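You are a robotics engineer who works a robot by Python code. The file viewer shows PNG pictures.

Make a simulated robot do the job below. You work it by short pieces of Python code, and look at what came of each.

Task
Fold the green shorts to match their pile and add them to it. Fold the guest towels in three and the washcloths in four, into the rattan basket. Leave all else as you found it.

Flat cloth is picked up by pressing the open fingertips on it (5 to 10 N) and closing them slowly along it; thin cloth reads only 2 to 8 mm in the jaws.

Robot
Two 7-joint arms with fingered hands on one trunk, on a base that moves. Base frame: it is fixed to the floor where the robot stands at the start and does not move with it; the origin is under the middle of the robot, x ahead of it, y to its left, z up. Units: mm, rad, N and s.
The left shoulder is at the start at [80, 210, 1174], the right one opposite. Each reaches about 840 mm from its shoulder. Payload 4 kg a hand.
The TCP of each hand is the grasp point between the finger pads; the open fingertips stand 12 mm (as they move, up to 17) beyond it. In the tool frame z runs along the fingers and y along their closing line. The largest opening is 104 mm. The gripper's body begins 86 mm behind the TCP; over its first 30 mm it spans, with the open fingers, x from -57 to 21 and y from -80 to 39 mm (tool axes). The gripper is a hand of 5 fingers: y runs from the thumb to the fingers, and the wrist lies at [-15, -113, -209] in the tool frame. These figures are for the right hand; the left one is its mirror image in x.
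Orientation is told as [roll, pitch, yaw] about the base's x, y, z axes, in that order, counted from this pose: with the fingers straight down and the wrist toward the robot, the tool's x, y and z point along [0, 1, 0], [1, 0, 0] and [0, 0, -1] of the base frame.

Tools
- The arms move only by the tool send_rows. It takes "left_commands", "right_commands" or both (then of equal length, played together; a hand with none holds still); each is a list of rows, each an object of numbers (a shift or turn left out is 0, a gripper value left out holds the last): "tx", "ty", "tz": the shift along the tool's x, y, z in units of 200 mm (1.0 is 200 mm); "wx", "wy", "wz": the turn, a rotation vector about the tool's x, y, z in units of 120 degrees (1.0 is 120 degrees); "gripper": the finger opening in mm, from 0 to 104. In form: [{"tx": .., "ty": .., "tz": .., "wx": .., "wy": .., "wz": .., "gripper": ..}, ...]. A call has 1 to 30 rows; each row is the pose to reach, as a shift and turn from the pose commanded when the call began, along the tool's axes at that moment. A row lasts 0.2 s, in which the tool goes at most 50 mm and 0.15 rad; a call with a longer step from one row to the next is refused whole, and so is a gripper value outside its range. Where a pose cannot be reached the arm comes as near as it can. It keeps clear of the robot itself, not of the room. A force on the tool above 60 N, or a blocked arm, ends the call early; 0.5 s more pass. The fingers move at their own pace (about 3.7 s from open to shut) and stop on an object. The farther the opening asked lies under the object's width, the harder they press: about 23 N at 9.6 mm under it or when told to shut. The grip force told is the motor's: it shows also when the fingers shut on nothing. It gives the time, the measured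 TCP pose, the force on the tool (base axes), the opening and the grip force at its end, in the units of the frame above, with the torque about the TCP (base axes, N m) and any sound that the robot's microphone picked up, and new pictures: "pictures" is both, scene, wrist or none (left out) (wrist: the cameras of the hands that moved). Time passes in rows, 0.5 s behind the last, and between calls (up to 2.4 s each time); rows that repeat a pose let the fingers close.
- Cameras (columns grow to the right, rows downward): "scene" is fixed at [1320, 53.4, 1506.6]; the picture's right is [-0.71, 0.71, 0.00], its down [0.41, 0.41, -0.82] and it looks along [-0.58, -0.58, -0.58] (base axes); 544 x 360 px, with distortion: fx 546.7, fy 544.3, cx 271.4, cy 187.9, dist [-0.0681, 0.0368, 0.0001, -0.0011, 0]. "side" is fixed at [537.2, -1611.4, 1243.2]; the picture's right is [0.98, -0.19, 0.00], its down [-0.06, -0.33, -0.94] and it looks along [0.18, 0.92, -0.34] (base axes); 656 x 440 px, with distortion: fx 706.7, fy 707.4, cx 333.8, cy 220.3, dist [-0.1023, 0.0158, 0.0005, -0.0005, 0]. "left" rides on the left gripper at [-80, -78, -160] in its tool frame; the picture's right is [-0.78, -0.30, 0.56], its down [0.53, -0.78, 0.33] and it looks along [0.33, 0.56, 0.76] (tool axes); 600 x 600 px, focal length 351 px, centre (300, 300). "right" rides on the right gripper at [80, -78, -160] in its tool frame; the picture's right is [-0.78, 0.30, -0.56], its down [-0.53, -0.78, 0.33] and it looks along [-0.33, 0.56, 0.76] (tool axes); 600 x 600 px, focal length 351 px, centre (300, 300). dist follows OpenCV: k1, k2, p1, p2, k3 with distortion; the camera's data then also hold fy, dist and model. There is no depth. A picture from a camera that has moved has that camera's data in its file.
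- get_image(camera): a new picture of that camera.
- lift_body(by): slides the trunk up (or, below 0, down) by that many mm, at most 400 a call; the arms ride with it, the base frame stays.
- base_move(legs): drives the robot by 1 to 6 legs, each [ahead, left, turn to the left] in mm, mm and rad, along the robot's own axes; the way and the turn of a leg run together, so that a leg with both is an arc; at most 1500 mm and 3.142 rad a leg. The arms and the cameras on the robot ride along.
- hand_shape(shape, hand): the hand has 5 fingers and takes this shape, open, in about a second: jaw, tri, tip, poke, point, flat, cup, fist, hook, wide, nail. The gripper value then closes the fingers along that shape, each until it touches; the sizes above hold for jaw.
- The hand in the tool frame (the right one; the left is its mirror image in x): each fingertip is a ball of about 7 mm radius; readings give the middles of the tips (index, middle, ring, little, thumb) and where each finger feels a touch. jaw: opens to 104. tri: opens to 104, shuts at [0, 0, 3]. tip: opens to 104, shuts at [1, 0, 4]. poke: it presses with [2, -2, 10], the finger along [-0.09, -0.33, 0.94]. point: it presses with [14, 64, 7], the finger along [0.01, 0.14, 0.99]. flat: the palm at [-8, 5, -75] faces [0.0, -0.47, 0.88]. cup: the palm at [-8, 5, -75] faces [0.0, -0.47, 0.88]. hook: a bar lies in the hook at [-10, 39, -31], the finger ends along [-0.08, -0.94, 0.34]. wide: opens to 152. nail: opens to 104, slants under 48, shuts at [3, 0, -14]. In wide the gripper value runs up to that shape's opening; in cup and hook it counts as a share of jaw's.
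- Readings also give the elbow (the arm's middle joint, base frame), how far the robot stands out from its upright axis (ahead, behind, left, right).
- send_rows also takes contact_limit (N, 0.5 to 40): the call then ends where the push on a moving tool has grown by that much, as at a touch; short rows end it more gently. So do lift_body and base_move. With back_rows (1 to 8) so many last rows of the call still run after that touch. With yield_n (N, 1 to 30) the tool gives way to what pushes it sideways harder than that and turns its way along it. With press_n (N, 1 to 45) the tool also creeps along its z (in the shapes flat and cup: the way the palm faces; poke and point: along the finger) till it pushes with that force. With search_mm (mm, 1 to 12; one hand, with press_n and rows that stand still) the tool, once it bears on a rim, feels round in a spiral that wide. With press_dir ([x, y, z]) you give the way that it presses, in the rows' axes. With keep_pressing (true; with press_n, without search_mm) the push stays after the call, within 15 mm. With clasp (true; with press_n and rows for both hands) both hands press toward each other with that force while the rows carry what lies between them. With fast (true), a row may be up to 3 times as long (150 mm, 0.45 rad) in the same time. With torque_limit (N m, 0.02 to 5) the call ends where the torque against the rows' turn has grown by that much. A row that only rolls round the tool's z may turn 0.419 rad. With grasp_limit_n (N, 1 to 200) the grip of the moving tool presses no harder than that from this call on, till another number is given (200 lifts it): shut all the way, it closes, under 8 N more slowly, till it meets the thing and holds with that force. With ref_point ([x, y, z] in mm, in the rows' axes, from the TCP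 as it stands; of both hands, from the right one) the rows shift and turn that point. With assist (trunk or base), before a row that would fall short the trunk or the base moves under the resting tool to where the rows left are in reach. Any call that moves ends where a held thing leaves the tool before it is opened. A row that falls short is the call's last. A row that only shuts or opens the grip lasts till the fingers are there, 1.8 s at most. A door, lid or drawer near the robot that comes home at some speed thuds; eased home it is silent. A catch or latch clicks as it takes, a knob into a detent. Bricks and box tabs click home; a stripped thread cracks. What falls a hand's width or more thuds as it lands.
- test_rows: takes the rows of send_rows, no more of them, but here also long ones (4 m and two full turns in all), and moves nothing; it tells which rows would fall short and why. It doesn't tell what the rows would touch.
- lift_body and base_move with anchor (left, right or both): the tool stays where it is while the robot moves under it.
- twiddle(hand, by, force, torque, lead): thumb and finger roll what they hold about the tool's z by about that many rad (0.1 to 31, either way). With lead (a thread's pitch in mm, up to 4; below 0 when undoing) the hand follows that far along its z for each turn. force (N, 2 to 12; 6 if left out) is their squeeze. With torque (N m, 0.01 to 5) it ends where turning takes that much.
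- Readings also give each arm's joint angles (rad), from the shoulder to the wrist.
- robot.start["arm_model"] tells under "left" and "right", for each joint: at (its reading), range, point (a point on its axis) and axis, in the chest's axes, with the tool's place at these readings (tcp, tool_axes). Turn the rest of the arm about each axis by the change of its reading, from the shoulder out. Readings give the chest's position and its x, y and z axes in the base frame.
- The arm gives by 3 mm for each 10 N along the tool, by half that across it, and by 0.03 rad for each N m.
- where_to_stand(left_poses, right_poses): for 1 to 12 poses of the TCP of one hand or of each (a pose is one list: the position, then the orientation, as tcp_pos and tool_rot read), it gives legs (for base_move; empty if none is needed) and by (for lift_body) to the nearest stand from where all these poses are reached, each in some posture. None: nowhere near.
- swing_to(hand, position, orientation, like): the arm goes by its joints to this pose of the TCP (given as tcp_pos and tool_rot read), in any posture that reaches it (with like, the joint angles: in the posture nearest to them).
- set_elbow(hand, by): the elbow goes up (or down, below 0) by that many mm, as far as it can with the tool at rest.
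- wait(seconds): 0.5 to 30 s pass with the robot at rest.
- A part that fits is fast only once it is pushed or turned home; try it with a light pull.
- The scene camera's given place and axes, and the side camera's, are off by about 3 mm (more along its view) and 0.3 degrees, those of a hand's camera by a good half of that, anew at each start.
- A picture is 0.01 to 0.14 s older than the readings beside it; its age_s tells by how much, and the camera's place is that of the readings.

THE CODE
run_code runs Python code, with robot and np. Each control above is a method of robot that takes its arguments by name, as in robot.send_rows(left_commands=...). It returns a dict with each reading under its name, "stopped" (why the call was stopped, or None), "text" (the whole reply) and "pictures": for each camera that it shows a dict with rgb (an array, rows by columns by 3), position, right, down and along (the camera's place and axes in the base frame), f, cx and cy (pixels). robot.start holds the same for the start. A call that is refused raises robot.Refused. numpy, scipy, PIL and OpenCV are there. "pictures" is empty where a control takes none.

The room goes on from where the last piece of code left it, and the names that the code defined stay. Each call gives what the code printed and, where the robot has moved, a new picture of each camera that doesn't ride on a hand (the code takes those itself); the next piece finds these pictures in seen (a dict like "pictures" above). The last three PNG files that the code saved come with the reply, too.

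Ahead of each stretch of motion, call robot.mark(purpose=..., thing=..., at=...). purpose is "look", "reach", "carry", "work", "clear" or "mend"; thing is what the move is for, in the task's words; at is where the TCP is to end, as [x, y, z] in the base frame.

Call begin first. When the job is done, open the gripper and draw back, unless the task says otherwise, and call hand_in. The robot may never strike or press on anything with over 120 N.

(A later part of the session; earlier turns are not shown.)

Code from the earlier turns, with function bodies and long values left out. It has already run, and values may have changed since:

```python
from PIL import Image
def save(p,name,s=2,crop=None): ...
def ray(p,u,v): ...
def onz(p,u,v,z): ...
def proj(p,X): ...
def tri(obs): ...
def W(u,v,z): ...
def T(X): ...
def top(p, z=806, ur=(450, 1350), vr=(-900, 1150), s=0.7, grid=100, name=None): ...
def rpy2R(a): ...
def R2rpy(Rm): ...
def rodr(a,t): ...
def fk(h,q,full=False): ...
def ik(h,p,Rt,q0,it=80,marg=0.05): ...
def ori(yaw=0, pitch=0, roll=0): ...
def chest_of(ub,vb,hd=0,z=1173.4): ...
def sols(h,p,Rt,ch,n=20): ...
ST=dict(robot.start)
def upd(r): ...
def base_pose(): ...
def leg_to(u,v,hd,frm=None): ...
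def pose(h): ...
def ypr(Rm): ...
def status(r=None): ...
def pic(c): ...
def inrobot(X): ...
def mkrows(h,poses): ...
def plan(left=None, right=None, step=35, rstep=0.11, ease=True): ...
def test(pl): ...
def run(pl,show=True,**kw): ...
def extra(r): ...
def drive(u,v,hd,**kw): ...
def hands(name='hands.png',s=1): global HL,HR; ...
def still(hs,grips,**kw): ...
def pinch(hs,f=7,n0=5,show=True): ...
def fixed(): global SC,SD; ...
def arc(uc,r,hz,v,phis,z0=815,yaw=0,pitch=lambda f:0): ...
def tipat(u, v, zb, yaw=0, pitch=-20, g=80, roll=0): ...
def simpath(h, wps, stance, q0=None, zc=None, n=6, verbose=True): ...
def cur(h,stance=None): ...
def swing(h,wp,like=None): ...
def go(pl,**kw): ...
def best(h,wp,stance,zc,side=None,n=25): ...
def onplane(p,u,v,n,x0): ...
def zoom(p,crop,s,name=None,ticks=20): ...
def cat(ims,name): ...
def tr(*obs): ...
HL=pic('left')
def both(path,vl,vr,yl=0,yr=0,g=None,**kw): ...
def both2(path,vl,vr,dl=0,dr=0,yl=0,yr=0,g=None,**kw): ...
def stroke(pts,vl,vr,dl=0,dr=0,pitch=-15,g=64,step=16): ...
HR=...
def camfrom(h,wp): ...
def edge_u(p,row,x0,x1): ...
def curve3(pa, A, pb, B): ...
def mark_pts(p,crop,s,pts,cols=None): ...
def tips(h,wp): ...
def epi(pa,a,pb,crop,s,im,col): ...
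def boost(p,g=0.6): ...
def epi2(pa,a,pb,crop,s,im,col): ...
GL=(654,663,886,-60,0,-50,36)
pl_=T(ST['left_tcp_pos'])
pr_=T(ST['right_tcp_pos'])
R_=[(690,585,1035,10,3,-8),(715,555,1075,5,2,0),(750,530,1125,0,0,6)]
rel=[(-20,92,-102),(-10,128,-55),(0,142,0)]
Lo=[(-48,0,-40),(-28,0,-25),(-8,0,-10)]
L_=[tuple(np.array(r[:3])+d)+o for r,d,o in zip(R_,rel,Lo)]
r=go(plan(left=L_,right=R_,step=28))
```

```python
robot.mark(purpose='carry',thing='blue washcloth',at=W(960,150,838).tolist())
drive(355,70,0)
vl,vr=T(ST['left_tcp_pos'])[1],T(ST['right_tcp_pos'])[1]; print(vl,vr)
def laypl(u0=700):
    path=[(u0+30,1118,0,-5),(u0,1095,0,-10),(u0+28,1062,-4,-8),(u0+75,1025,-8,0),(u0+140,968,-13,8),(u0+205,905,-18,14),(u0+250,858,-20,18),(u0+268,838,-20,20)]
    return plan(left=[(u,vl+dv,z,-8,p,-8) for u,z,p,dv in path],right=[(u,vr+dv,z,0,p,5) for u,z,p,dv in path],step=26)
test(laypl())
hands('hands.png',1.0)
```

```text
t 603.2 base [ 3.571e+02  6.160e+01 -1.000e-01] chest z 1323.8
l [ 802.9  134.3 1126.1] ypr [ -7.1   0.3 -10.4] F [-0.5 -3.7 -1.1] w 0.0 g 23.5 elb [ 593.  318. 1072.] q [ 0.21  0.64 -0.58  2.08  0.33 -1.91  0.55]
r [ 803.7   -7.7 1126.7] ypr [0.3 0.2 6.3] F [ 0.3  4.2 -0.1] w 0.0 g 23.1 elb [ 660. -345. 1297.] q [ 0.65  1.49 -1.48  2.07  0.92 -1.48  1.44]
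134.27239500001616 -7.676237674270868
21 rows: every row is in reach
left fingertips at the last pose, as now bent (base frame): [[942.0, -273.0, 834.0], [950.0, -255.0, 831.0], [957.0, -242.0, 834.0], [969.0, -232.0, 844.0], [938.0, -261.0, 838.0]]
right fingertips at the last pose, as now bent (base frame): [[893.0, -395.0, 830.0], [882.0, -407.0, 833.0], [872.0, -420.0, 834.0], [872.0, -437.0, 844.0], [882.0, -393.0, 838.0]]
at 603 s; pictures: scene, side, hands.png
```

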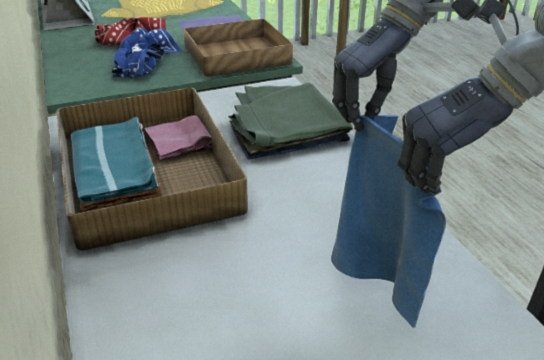

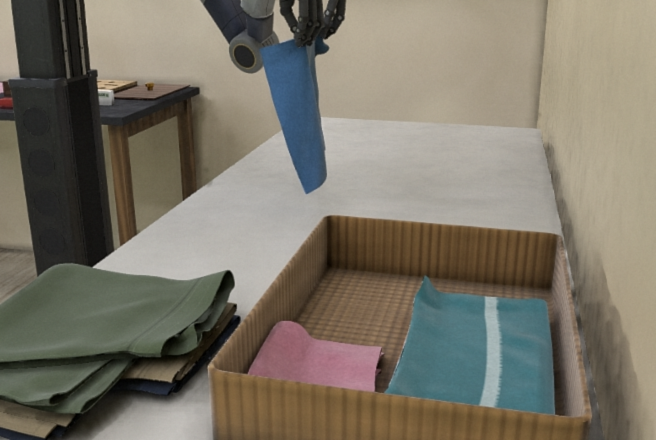

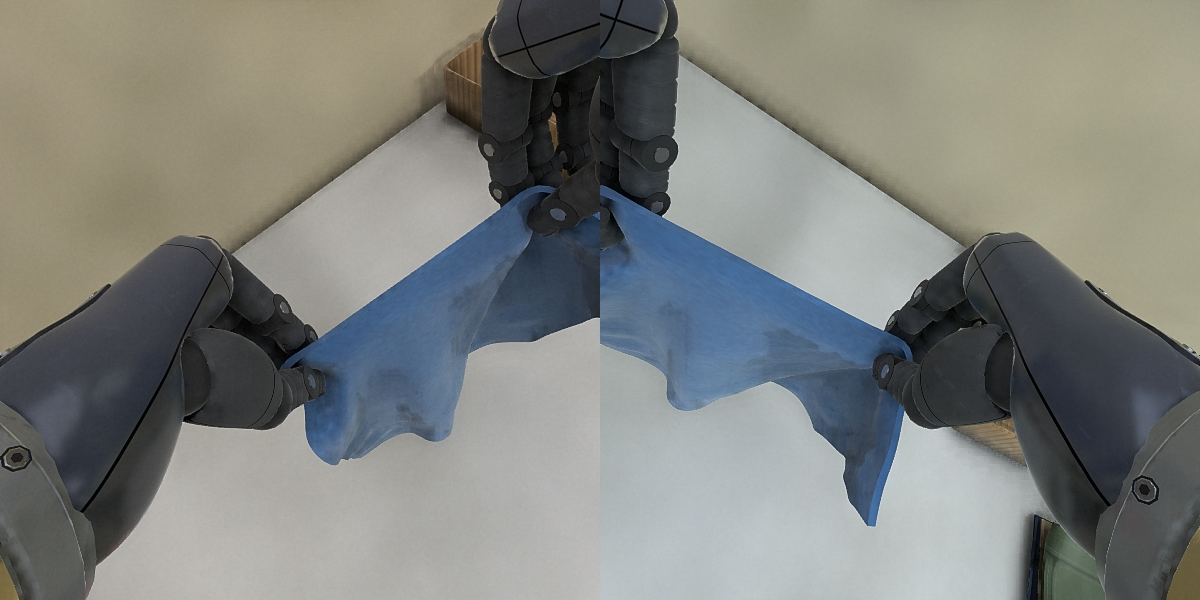

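```python
def laypl(u0=680):
    path=[(u0+45,1120,0,-5),(u0,1100,0,-10),(u0+32,1066,-4,-8),(u0+85,1026,-8,0),(u0+155,968,-13,8),(u0+222,905,-18,14),(u0+268,858,-20,18),(u0+288,838,-20,20)]
    return plan(left=[(u,vl+dv,z,-8,p,-8) for u,z,p,dv in path],right=[(u,vr+dv,z,0,p,5) for u,z,p,dv in path],step=26)
r=go(laypl())
hands('hands.png',1.0)
```

```text
t 610.6 base [ 3.571e+02  6.130e+01 -1.000e-01] chest z 1323.7
l [967.9 153.2 837.5] ypr [ -8.1 -19.8  -7.9] F [-3.3 -0.7 -0.4] w 0.0 g 22.7 elb [ 664.  319. 1135.] q [ 0.13  0.93 -0.99  0.58  0.81 -0.98  0.27]
r [969.2  12.1 837.2] ypr [  0.2 -19.9   5.1] F [-0.8  2.2  1.1] w 0.0 g 23.3 elb [ 701. -180. 1188.] q [ 0.04  1.1  -1.58  0.52  1.21 -0.87  0.64]
  | left joints allow a turn about the tool's z of: [0.524, -0.698]
  | right joints allow a turn about the tool's z of: [0.524, -0.698]
at 611 s; pictures: scene, side, hands.png
```

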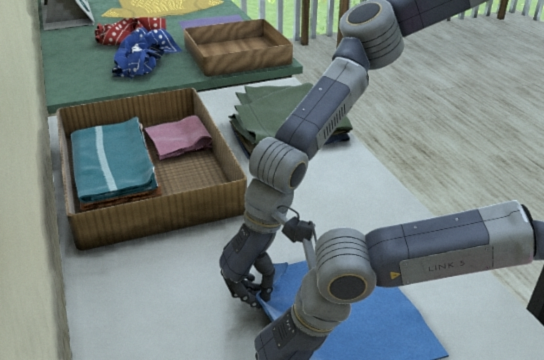

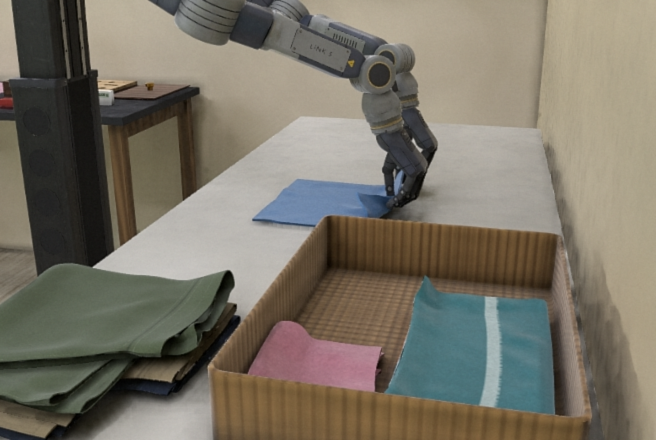

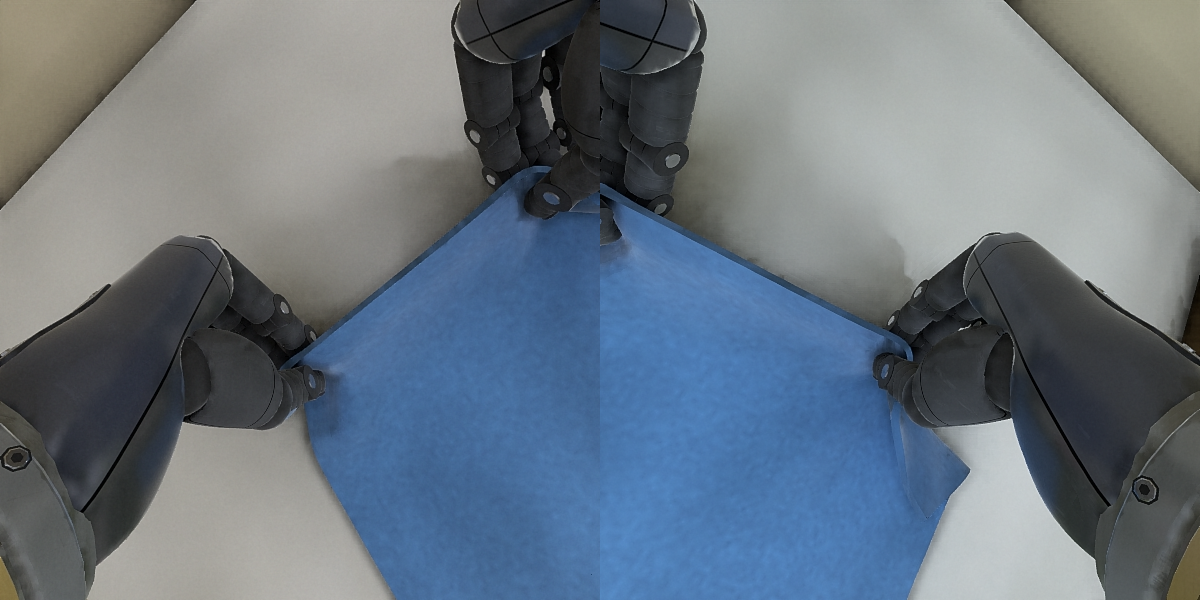

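```python
robot.mark(purpose='clear',thing='blue washcloth',at=W(975,155,900).tolist())
r=still(['left','right'],[12,20,26])
robot.mark(purpose='reach',thing='blue washcloth',at=W(835,158,830).tolist())
pl=plan(left=[(978,155,870,-8,-17,-7,30),(955,158,920,-5,-10,-4,36),(890,160,945,-2,-2,-1,38),(838,160,935,0,2,0,38)],
        right=[(979,10,870,0,-17,4,30),(955,-10,920,0,-10,2,36),(890,-32,945,0,-2,0,38),(838,-42,935,0,2,0,38)],step=30)
r=go(pl)
hands('hands.png',1.0); fixed()
cat([top(HL,806,(620,1060),(-160,280),1.6,50),top(HR,806,(620,1060),(-160,280),1.6,50)],'top.png')
```

```text
t 616.3 base [ 3.571e+02  6.130e+01 -1.000e-01] chest z 1323.7
l [837.9 159.8 935.8] ypr [0.1 1.6 0.3] F [-1.6  1.5 -1.9] w 36.7 g 0.1 elb [ 520.  386. 1059.] q [ 0.78  0.49 -1.47  1.77  0.02 -1.32  0.8 ]
r [838.  -41.6 935.7] ypr [-0.1  1.6  0.1] F [-1.2 -1.   1.2] w 35.9 g 0.1 elb [ 645. -338. 1224.] q [ 0.67  1.2  -1.99  1.78  0.39 -1.14  1.53]
  | left joints allow a turn about the tool's z of: [3.665, -1.222]
  | right joints allow a turn about the tool's z of: [2.094, -1.047]
at 616 s; pictures: scene, side, hands.png, top.png
```

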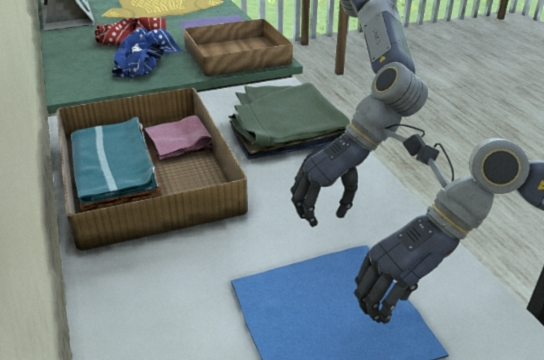

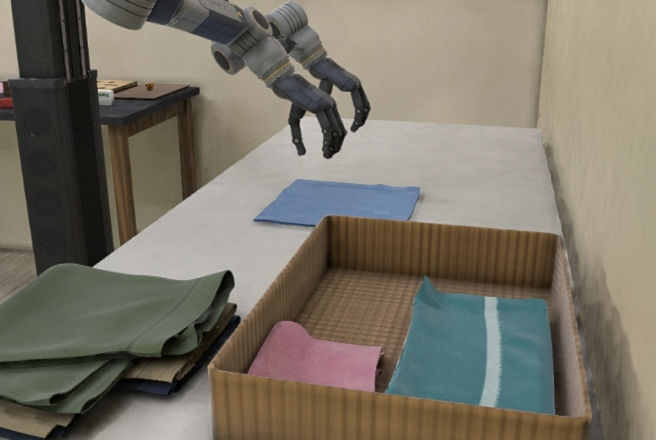

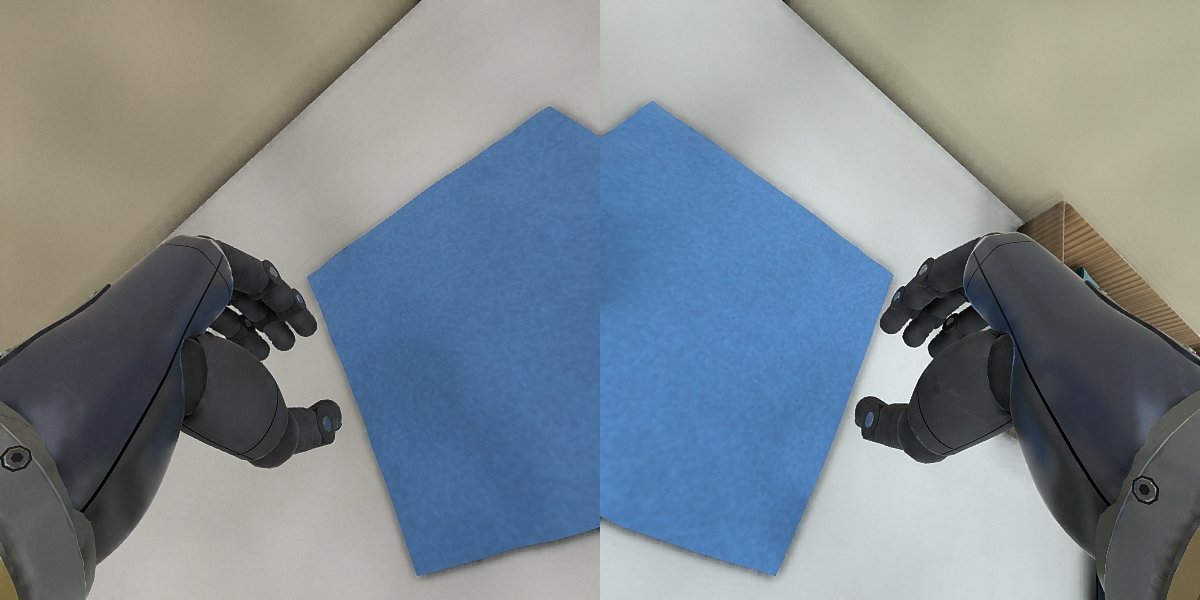

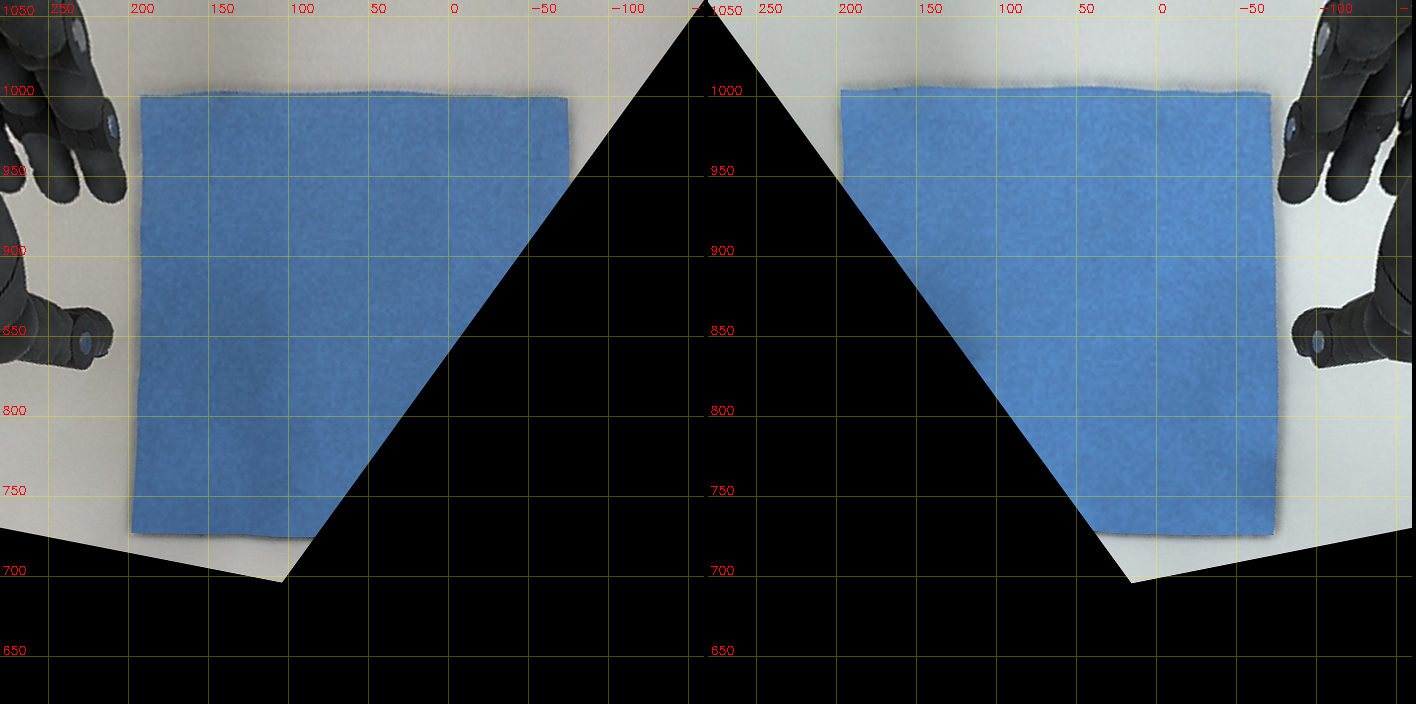

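```python
robot.mark(purpose='reach',thing='blue washcloth',at=W(864,157,815).tolist())
r=go(plan(left=[(858,158,880,0,2,0,38),(864,157,845,0,2,0,38),(864,157,819,0,2,0,38)],right=[(858,-38,880,0,2,0,38),(864,-37,845,0,2,0,38),(864,-37,819,0,2,0,38)],step=25),show=False)
robot.mark(purpose='work',thing='blue washcloth',at=W(864,157,815).tolist())
r=pinch(['left','right'],f=8,n0=4)
hands('hands.png',1.0)
```

```text
pressed [([864.1, 156.3, 813.6], 8.7), ([864.4, -36.9, 815.5], 8.7)] None
t 623.3 base [ 3.571e+02  6.130e+01 -1.000e-01] chest z 1323.7
l [865.2 155.2 811.9] ypr [-0.   2.4 -0.5] F [-1.9  0.7  9.2] w 8.2 g 22.7 elb [ 515.  366. 1049.] q [ 0.7   0.42 -1.46  1.34 -0.1  -0.9   0.91]
r [864.9 -36.8 813.3] ypr [-0.   2.8 -0.2] F [-0.6 -0.6  8.5] w 8.6 g 22.8 elb [ 640. -295. 1161.] q [ 0.55  0.97 -2.07  1.35  0.16 -0.89  1.62]
  | left_mean force: [-0.14, 1.23, 7.51]
  | right_mean force: [-0.63, -0.69, 7.33]
  | left joints allow a turn about the tool's z of: [0.698, -2.094]
  | right joints allow a turn about the tool's z of: [2.094, -2.443]
at 623 s; pictures: scene, side, hands.png
```

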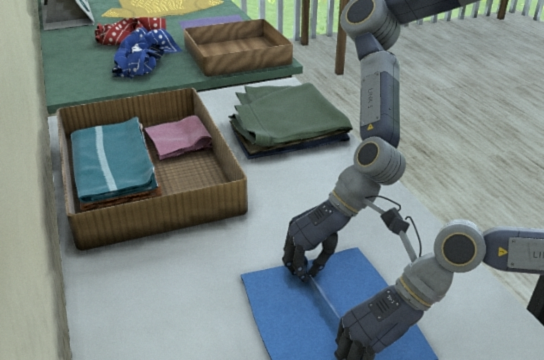

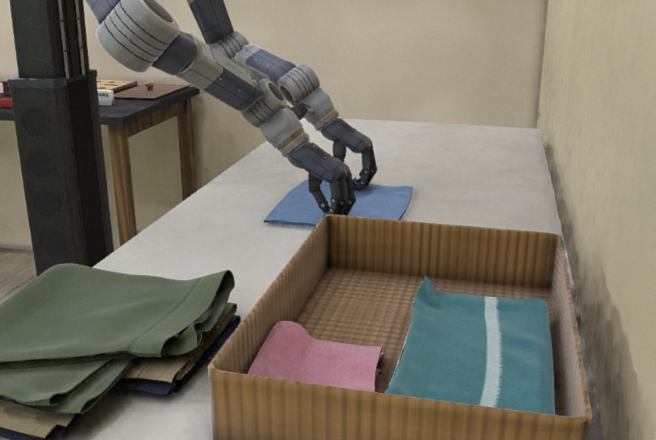

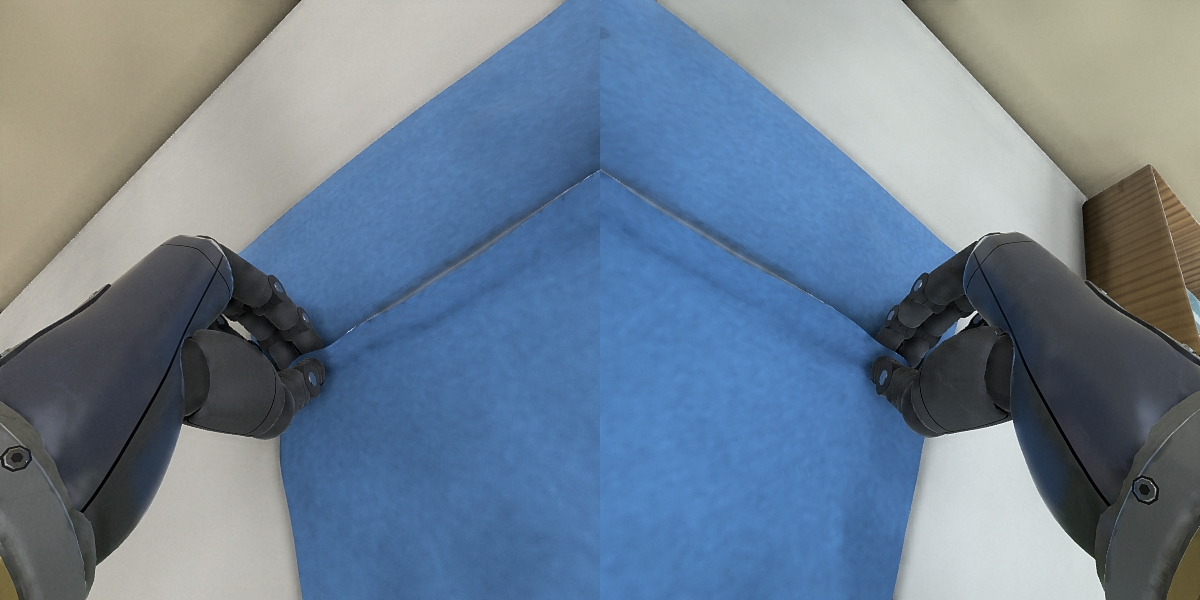

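```python
fixed()
Image.fromarray(top(SC,806,(620,1060),(-160,280),1.6,50)).save('top.png')
vl,vr=155.5,-37
robot.mark(purpose='work',thing='blue washcloth',at=W(925,vl,968).tolist())
r=go(both([(868,845,4),(885,900,12),(925,968,24)],vl,vr,step=24))
hands('hands.png',1.0); fixed(); zoom(SD,(250,60,450,240),4,'side.png')
```

```text
t 626.4 base [ 3.571e+02  6.130e+01 -1.000e-01] chest z 1323.5
l [925.5 155.9 962.1] ypr [-0.  23.7  0.1] F [-1.3  2.9 -0.6] w 3.5 g 22.3 elb [ 523.  377. 1056.] q [ 0.72  0.48 -1.42  1.63 -0.34 -0.95  0.97]
r [926.3 -37.8 963.3] ypr [-0.  23.6  0.2] F [-1.1  0.4 -0.9] w 3.5 g 23.0 elb [ 642. -324. 1198.] q [ 0.64  1.12 -1.98  1.64 -0.1  -1.08  1.69]
  | left joints allow a turn about the tool's z of: [1.396, -2.618]
  | right joints allow a turn about the tool's z of: [2.443, -6.109]
at 627 s; pictures: scene, side, top.png, hands.png, side.png
```

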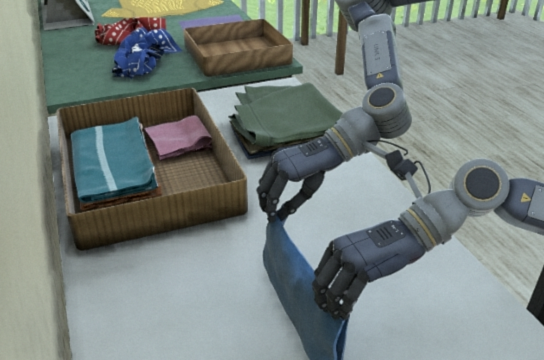

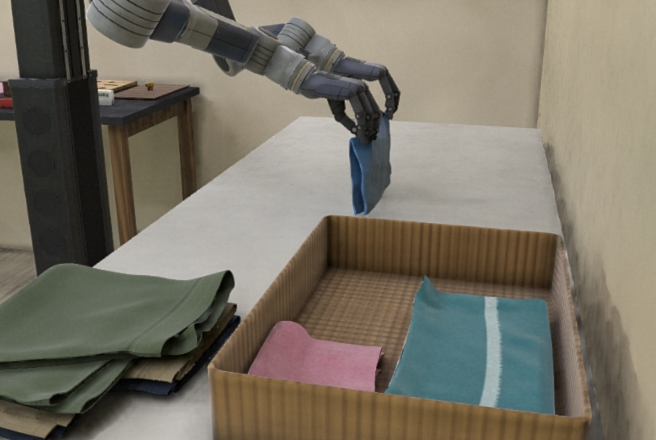

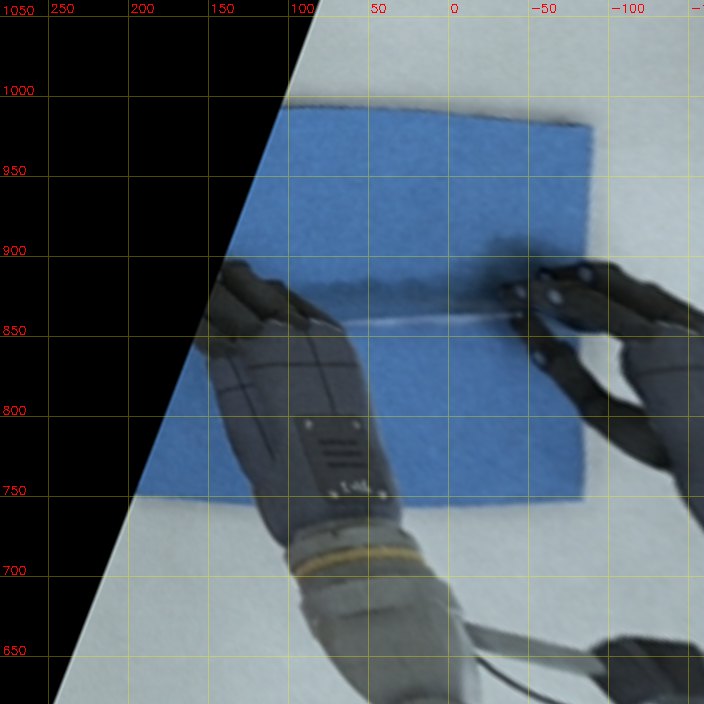

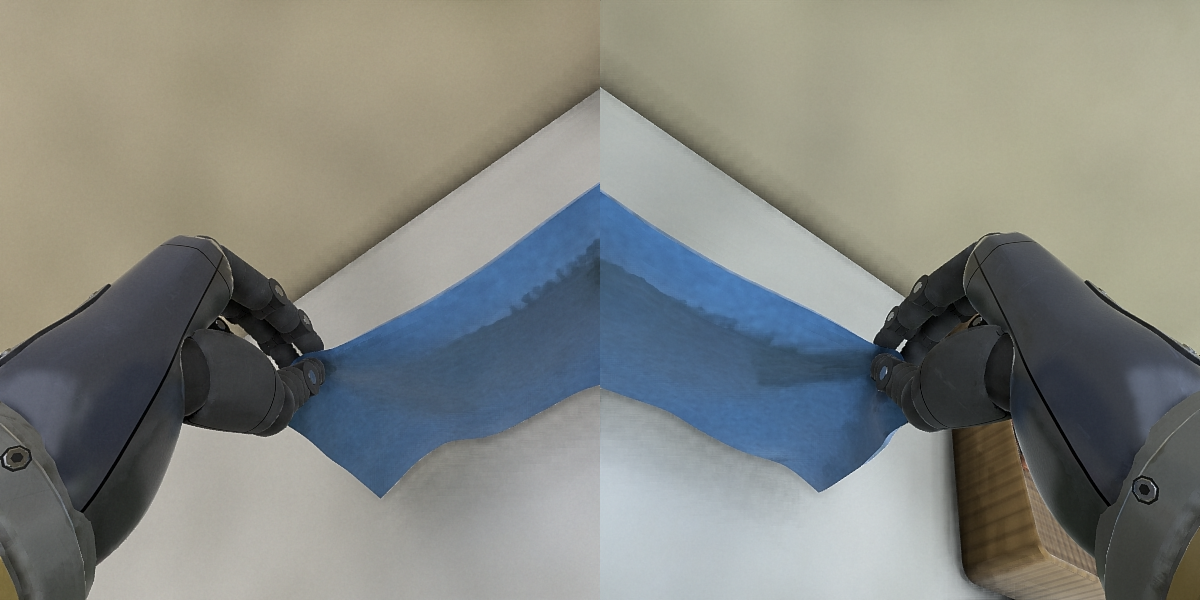

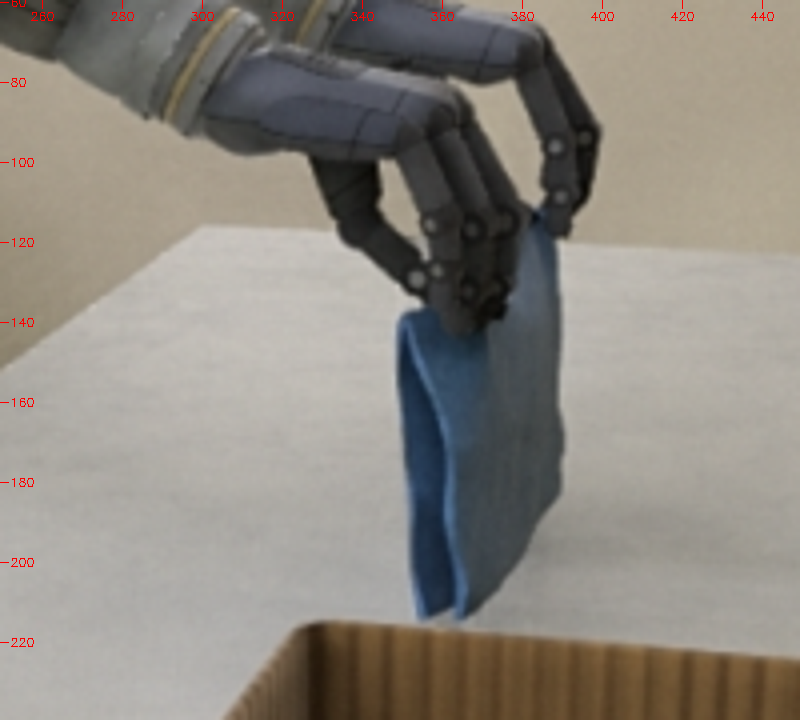

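```python
u0=925
robot.mark(purpose='work',thing='blue washcloth',at=W(u0-140,vl,825).tolist())
r=go(both([(u0-18,942,24),(u0-52,922,24),(u0-92,893,24),(u0-124,855,24),(u0-140,825,24)],vl,vr,step=18))
hands('hands.png',1.0); fixed(); zoom(SD,(220,100,420,240),4,'side.png')
```

```text
t 630.2 base [ 3.571e+02  6.130e+01 -1.000e-01] chest z 1323.5
l [784.2 156.1 824.6] ypr [-0.  23.7  0.1] F [-0.3  2.4  0.7] w 3.5 g 22.8 elb [ 448.  418. 1061.] q [ 1.39  0.45 -2.46  1.55 -0.9  -0.92  1.66]
r [784.1 -36.5 825.4] ypr [-0.  24.  -0.1] F [ 0.3 -0.2  0.1] w 3.1 g 22.7 elb [ 583. -312. 1120.] q [ 0.78  0.78 -2.44  1.56 -0.61 -1.24  2.06]
  | left joints allow a turn about the tool's z of: [5.76, -2.443]
  | right joints allow a turn about the tool's z of: [2.094, -5.76]
at 630 s; pictures: scene, side, hands.png, side.png
```

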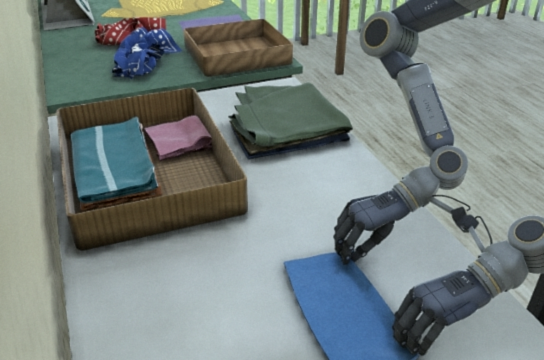

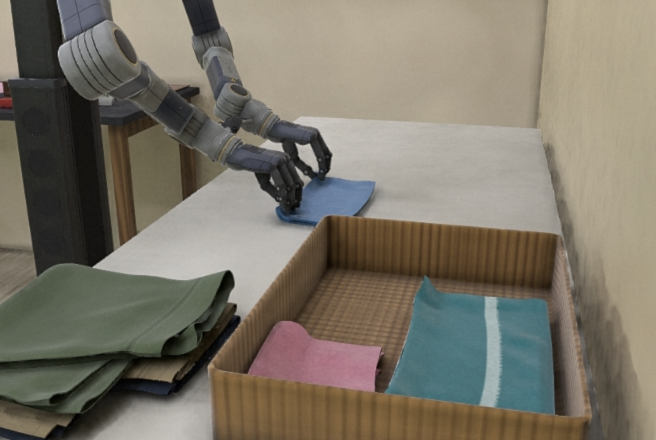

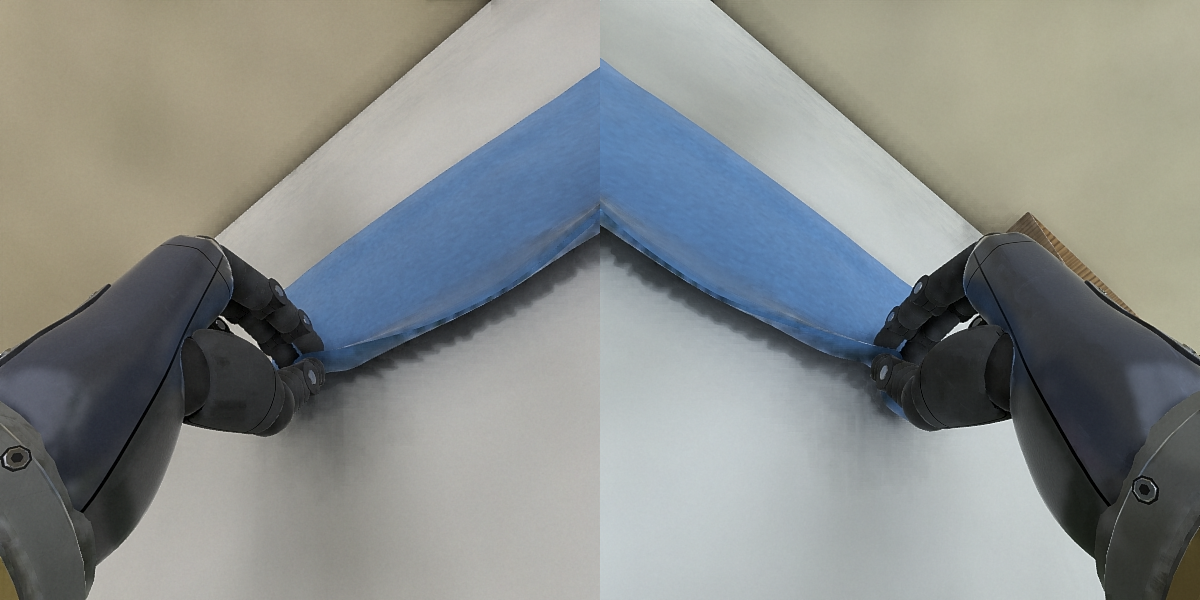

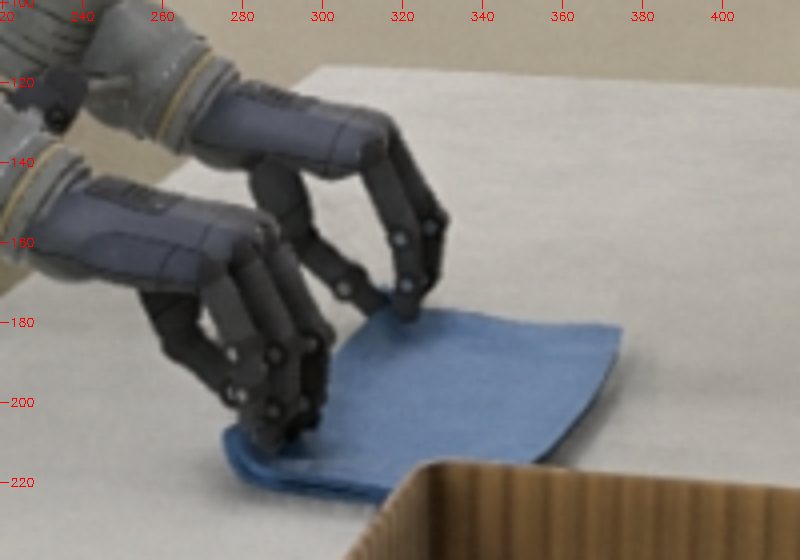

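```python
robot.mark(purpose='clear',thing='blue washcloth',at=W(770,vl,930).tolist())
r=still(['left','right'],[12,18,24])
r=go(plan(left=[(778,156,850,0,22,0,28),(775,158,890,-6,15,0,36),(790,160,945,-20,6,0,42)],right=[(778,-37,850,0,22,0,28),(768,-55,895,0,18,0,36),(755,-110,965,0,12,0,42)],step=28))
hands('hands.png',1.0); fixed(); zoom(SD,(220,140,420,240),4,'side.png')
cat([top(HL,812,(680,1000),(-160,280),1.6,50),top(HR,812,(680,1000),(-160,280),1.6,50)],'top.png')
```

```text
t 634.2 base [ 3.571e+02  6.130e+01 -1.000e-01] chest z 1323.7
l [789.8 159.5 945.7] ypr [-20.1   6.3   0.2] F [-0.5  1.5  0. ] w 40.2 g 0.2 elb [ 520.  482. 1126.] q [ 1.1   0.83 -1.96  1.97  0.22 -1.01  0.83]
r [ 755.5 -110.6  965.2] ypr [ 0.2 11.7 -0.1] F [-0.3 -0.7  0.4] w 41.0 g 0.0 elb [ 564. -407. 1247.] q [ 1.06  1.26 -2.34  2.18 -0.09 -1.19  1.75]
  | left joints allow a turn about the tool's z of: [0.698, -1.396]
  | right joints allow a turn about the tool's z of: [1.047, -5.934]
at 634 s; pictures: scene, side, hands.png, side.png, top.png
```

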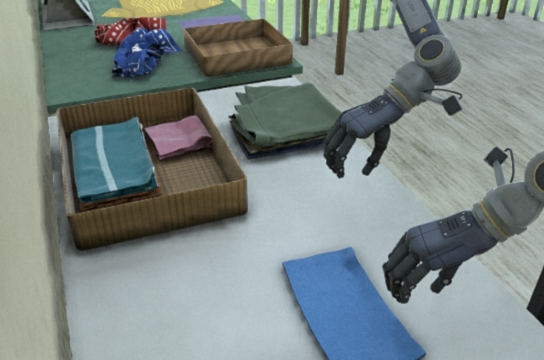

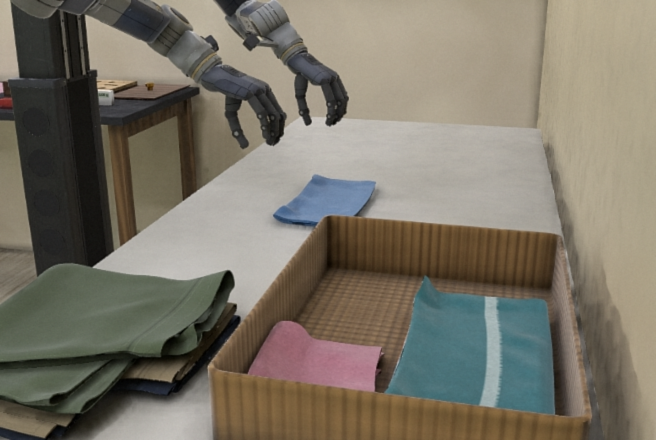

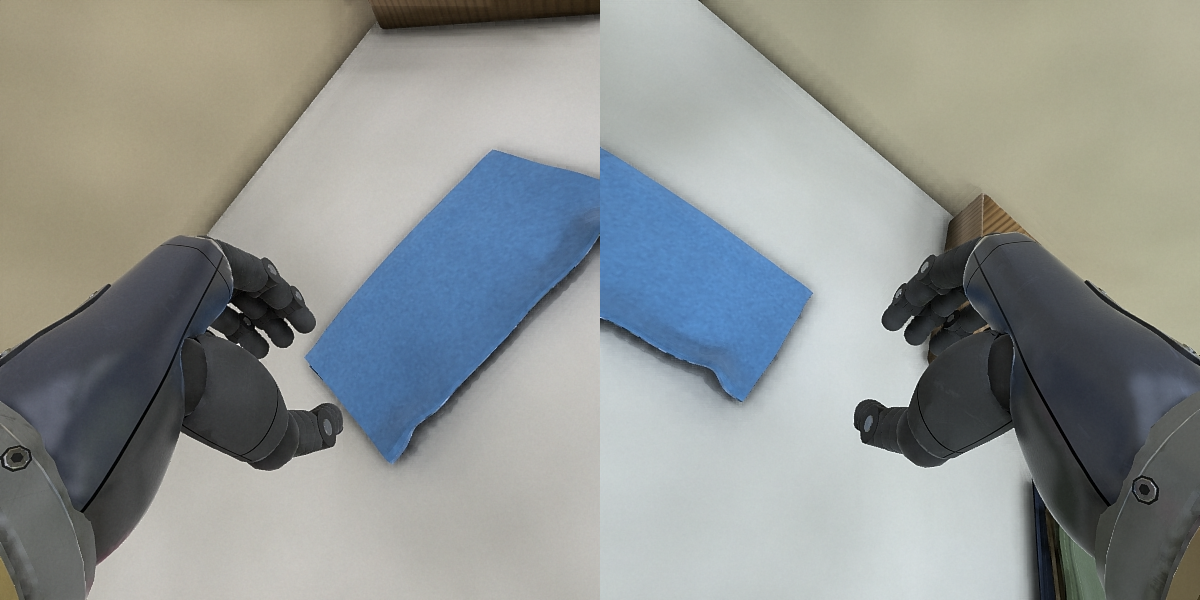

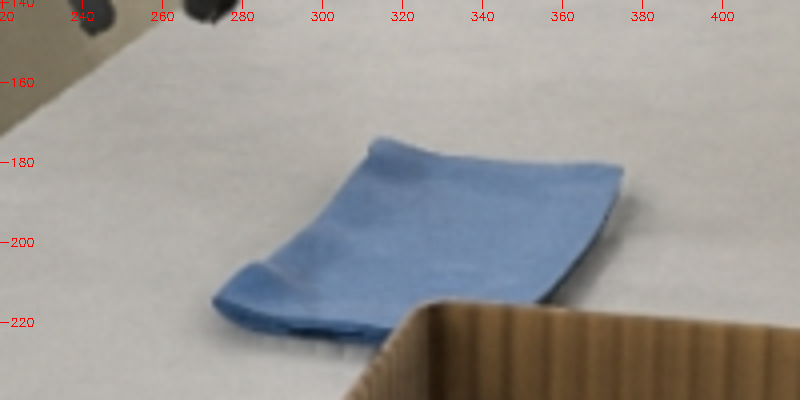

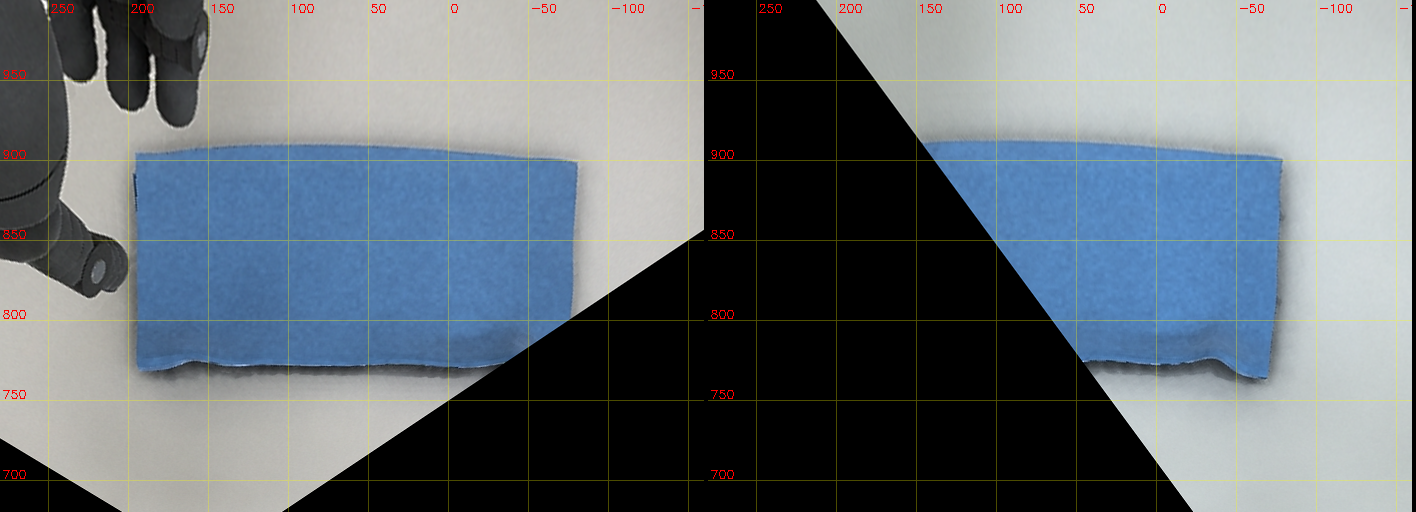

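```python
def tst(h,wps,step=120):
    rows=mkrows(h,[(W(*w[:3]),ori(*w[3:6]),None) for w in wps])
    t=robot.test_rows(**{h+'_commands':rows}); print(t['text'].split('\n')[0][:400])
pre=[(810,130,945,-50,4,0),(830,80,920,-80,2,0),(834,60,870,-90,2,0),(834,60,815,-90,2,0),(834,60,1050,-90,0,0)]
tst('left',pre)
for bu,bv in [(455,-530),(455,-480)]:
    du,dv=357-bu,61-bv
    b=[(985,-320,1050,-90,0,0),(985,-320,945,-90,-5,0),(985,-410,905,-90,-15,0),(985,-475,835,-90,-20,0)]
    tst('left',pre+[(w[0]+du,w[1]+dv)+w[2:] for w in b])
print(ST['left_elbow'] if 'left_elbow' in ST else [k for k in ST])
```

```text
every row is in reach
every row is in reach
every row is in reach
[674.0, 220.0, 1126.0]
at 634 s; pictures: scene, side
```

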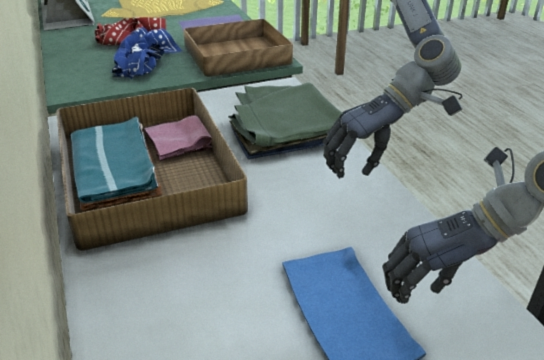

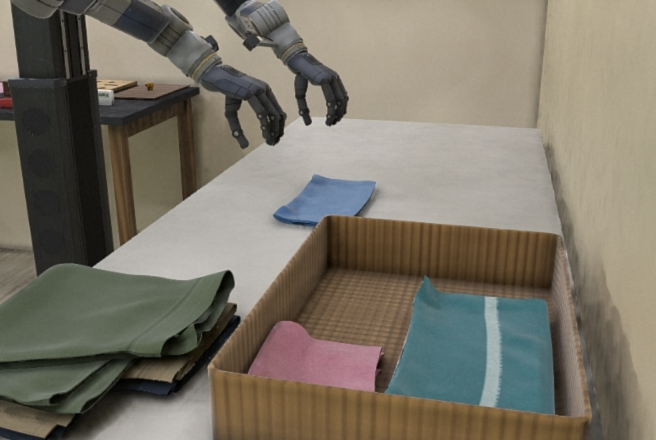

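```python
robot.mark(purpose='reach',thing='blue washcloth',at=W(834,59,818).tolist())
pl=plan(left=[(810,125,935,-52,4,0,44),(830,75,895,-82,2,0,44),(834,59,855,-90,2,0,44),(834,59,824,-90,2,0,44)],
        right=[(730,-160,1000,0,12,0,42),(705,-195,1025,0,12,0,42),(700,-200,1030,0,12,0,42),(700,-200,1030,0,12,0,42)],step=25)
r=go(pl)
if r is not None:
    robot.mark(purpose='work',thing='blue washcloth',at=W(834,59,818).tolist())
    r=pinch(['left'],f=9,n0=4)
hands('hands.png',1.0); fixed()
cat([top(HR,812,(680,1000),(-160,280),1.6,50),top(SC,812,(680,1000),(-160,280),1.6,50)],'top.png')
```

```text
t 638.1 base [ 3.571e+02  6.130e+01 -1.000e-01] chest z 1323.3
l [834.1  59.2 823.9] ypr [-90.1   1.9  -0.2] F [ 0.  -0.1 -2.2] w 42.5 g 0.1 elb [ 664.  380. 1162.] q [ 0.36  0.99 -1.78  0.95  1.92 -0.74 -1.29]
r [ 699.8 -200.  1029.7] ypr [-0.2 12.1  0.2] F [-0.9 -1.3 -0.6] w 41.0 g 0.0 elb [ 431. -444. 1369.] q [ 1.54  1.67 -2.42  2.44 -0.18 -0.83  1.79]
  | left joints allow a turn about the tool's z of: [0.873, -0.349]
  | right joints allow a turn about the tool's z of: [1.047, -0.175]
pressed [([834.6, 58.0, 816.0], 11.1)] None
t 643.0 base [ 3.571e+02  6.130e+01 -1.000e-01] chest z 1323.4
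l [834.4  56.2 815.2] ypr [-90.2   2.4  -0.1] F [-2.4 -1.1 10.5] w 10.5 g 22.9 elb [ 662.  372. 1154.] q [ 0.33  0.96 -1.75  0.9   1.92 -0.74 -1.34]
r [ 699.  -200.2 1029.9] ypr [-0.2 12.2  0.2] F [-0.4 -1.1 -0.1] w 41.0 g 0.0 elb [ 432. -445. 1369.] q [ 1.53  1.67 -2.42  2.44 -0.18 -0.83  1.79]
  | left_mean force: [-1.91, -0.29, 8.74]
  | right_mean force: [-1.06, -0.81, -0.25]
  | left joints allow a turn about the tool's z of: [0.873, -0.349]
at 643 s; pictures: scene, side, hands.png, top.png
```

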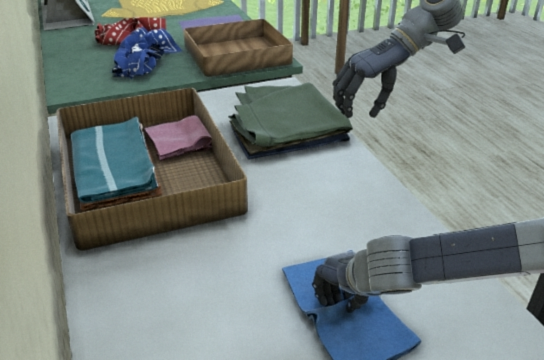

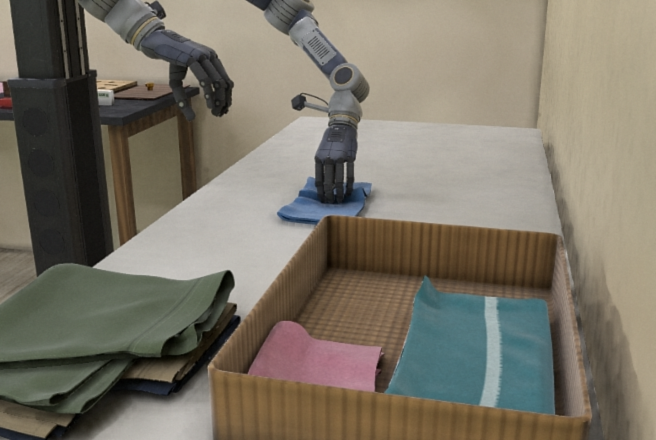

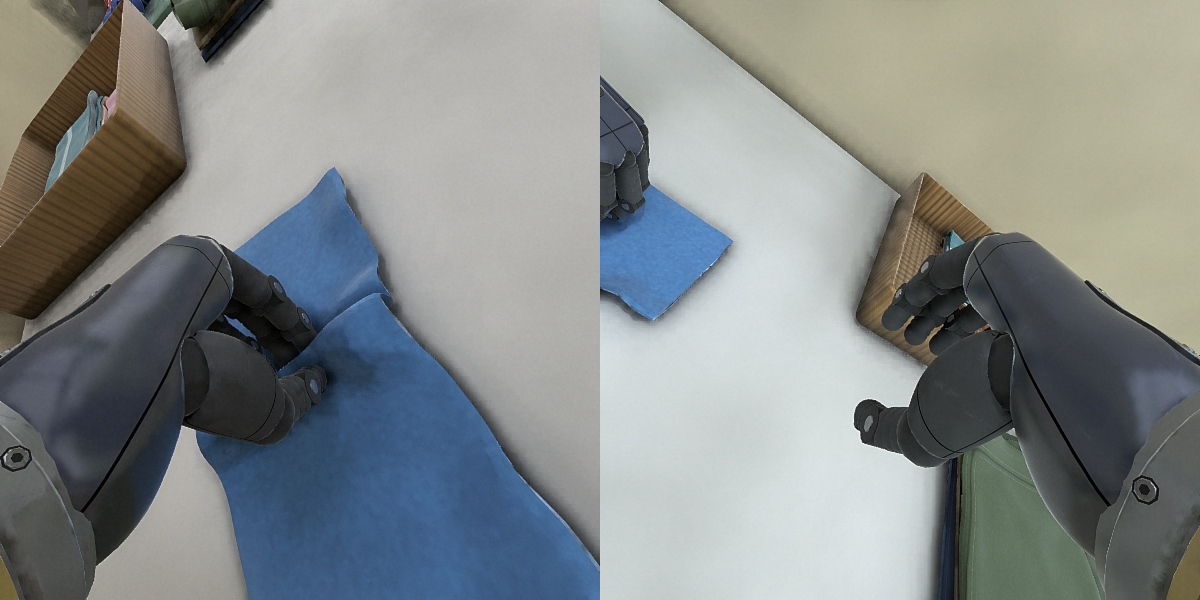

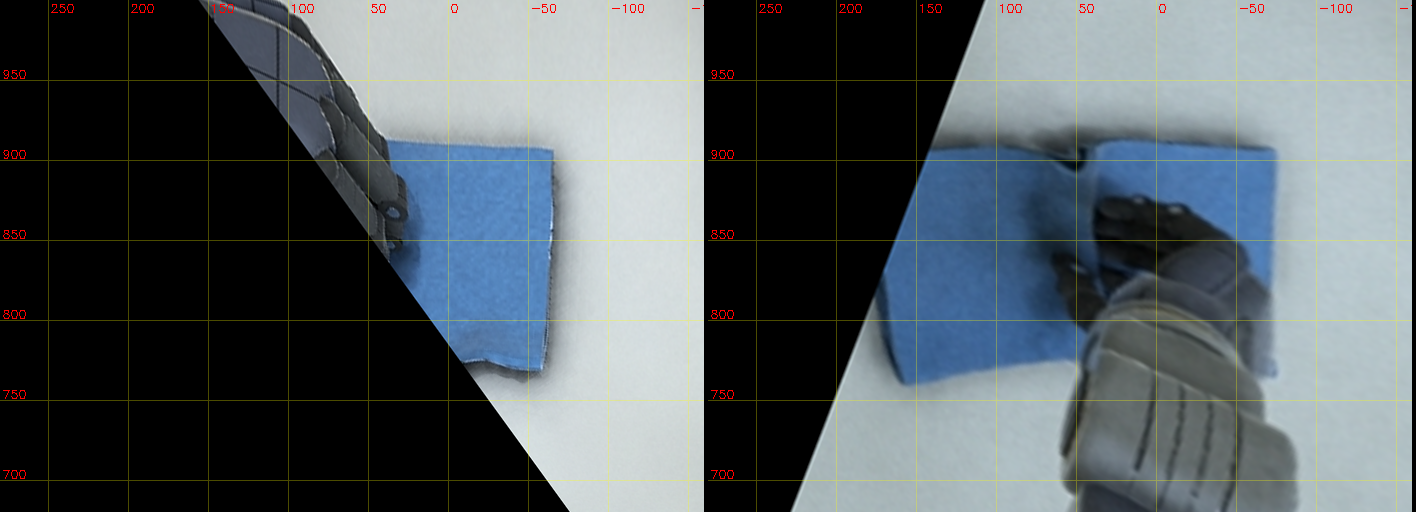

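```python
cat([zoom(boost(SC,0.7),(270,240,440,360),5),zoom(boost(SD,0.7),(265,165,385,235),6)],'z.png')
cat([zoom(boost(HL,0.7),(180,150,480,480),2.5),zoom(boost(HR,0.7),(0,170,150,330),5)],'z2.png')
```

```text
at 643 s; pictures: z.png, z2.png
```

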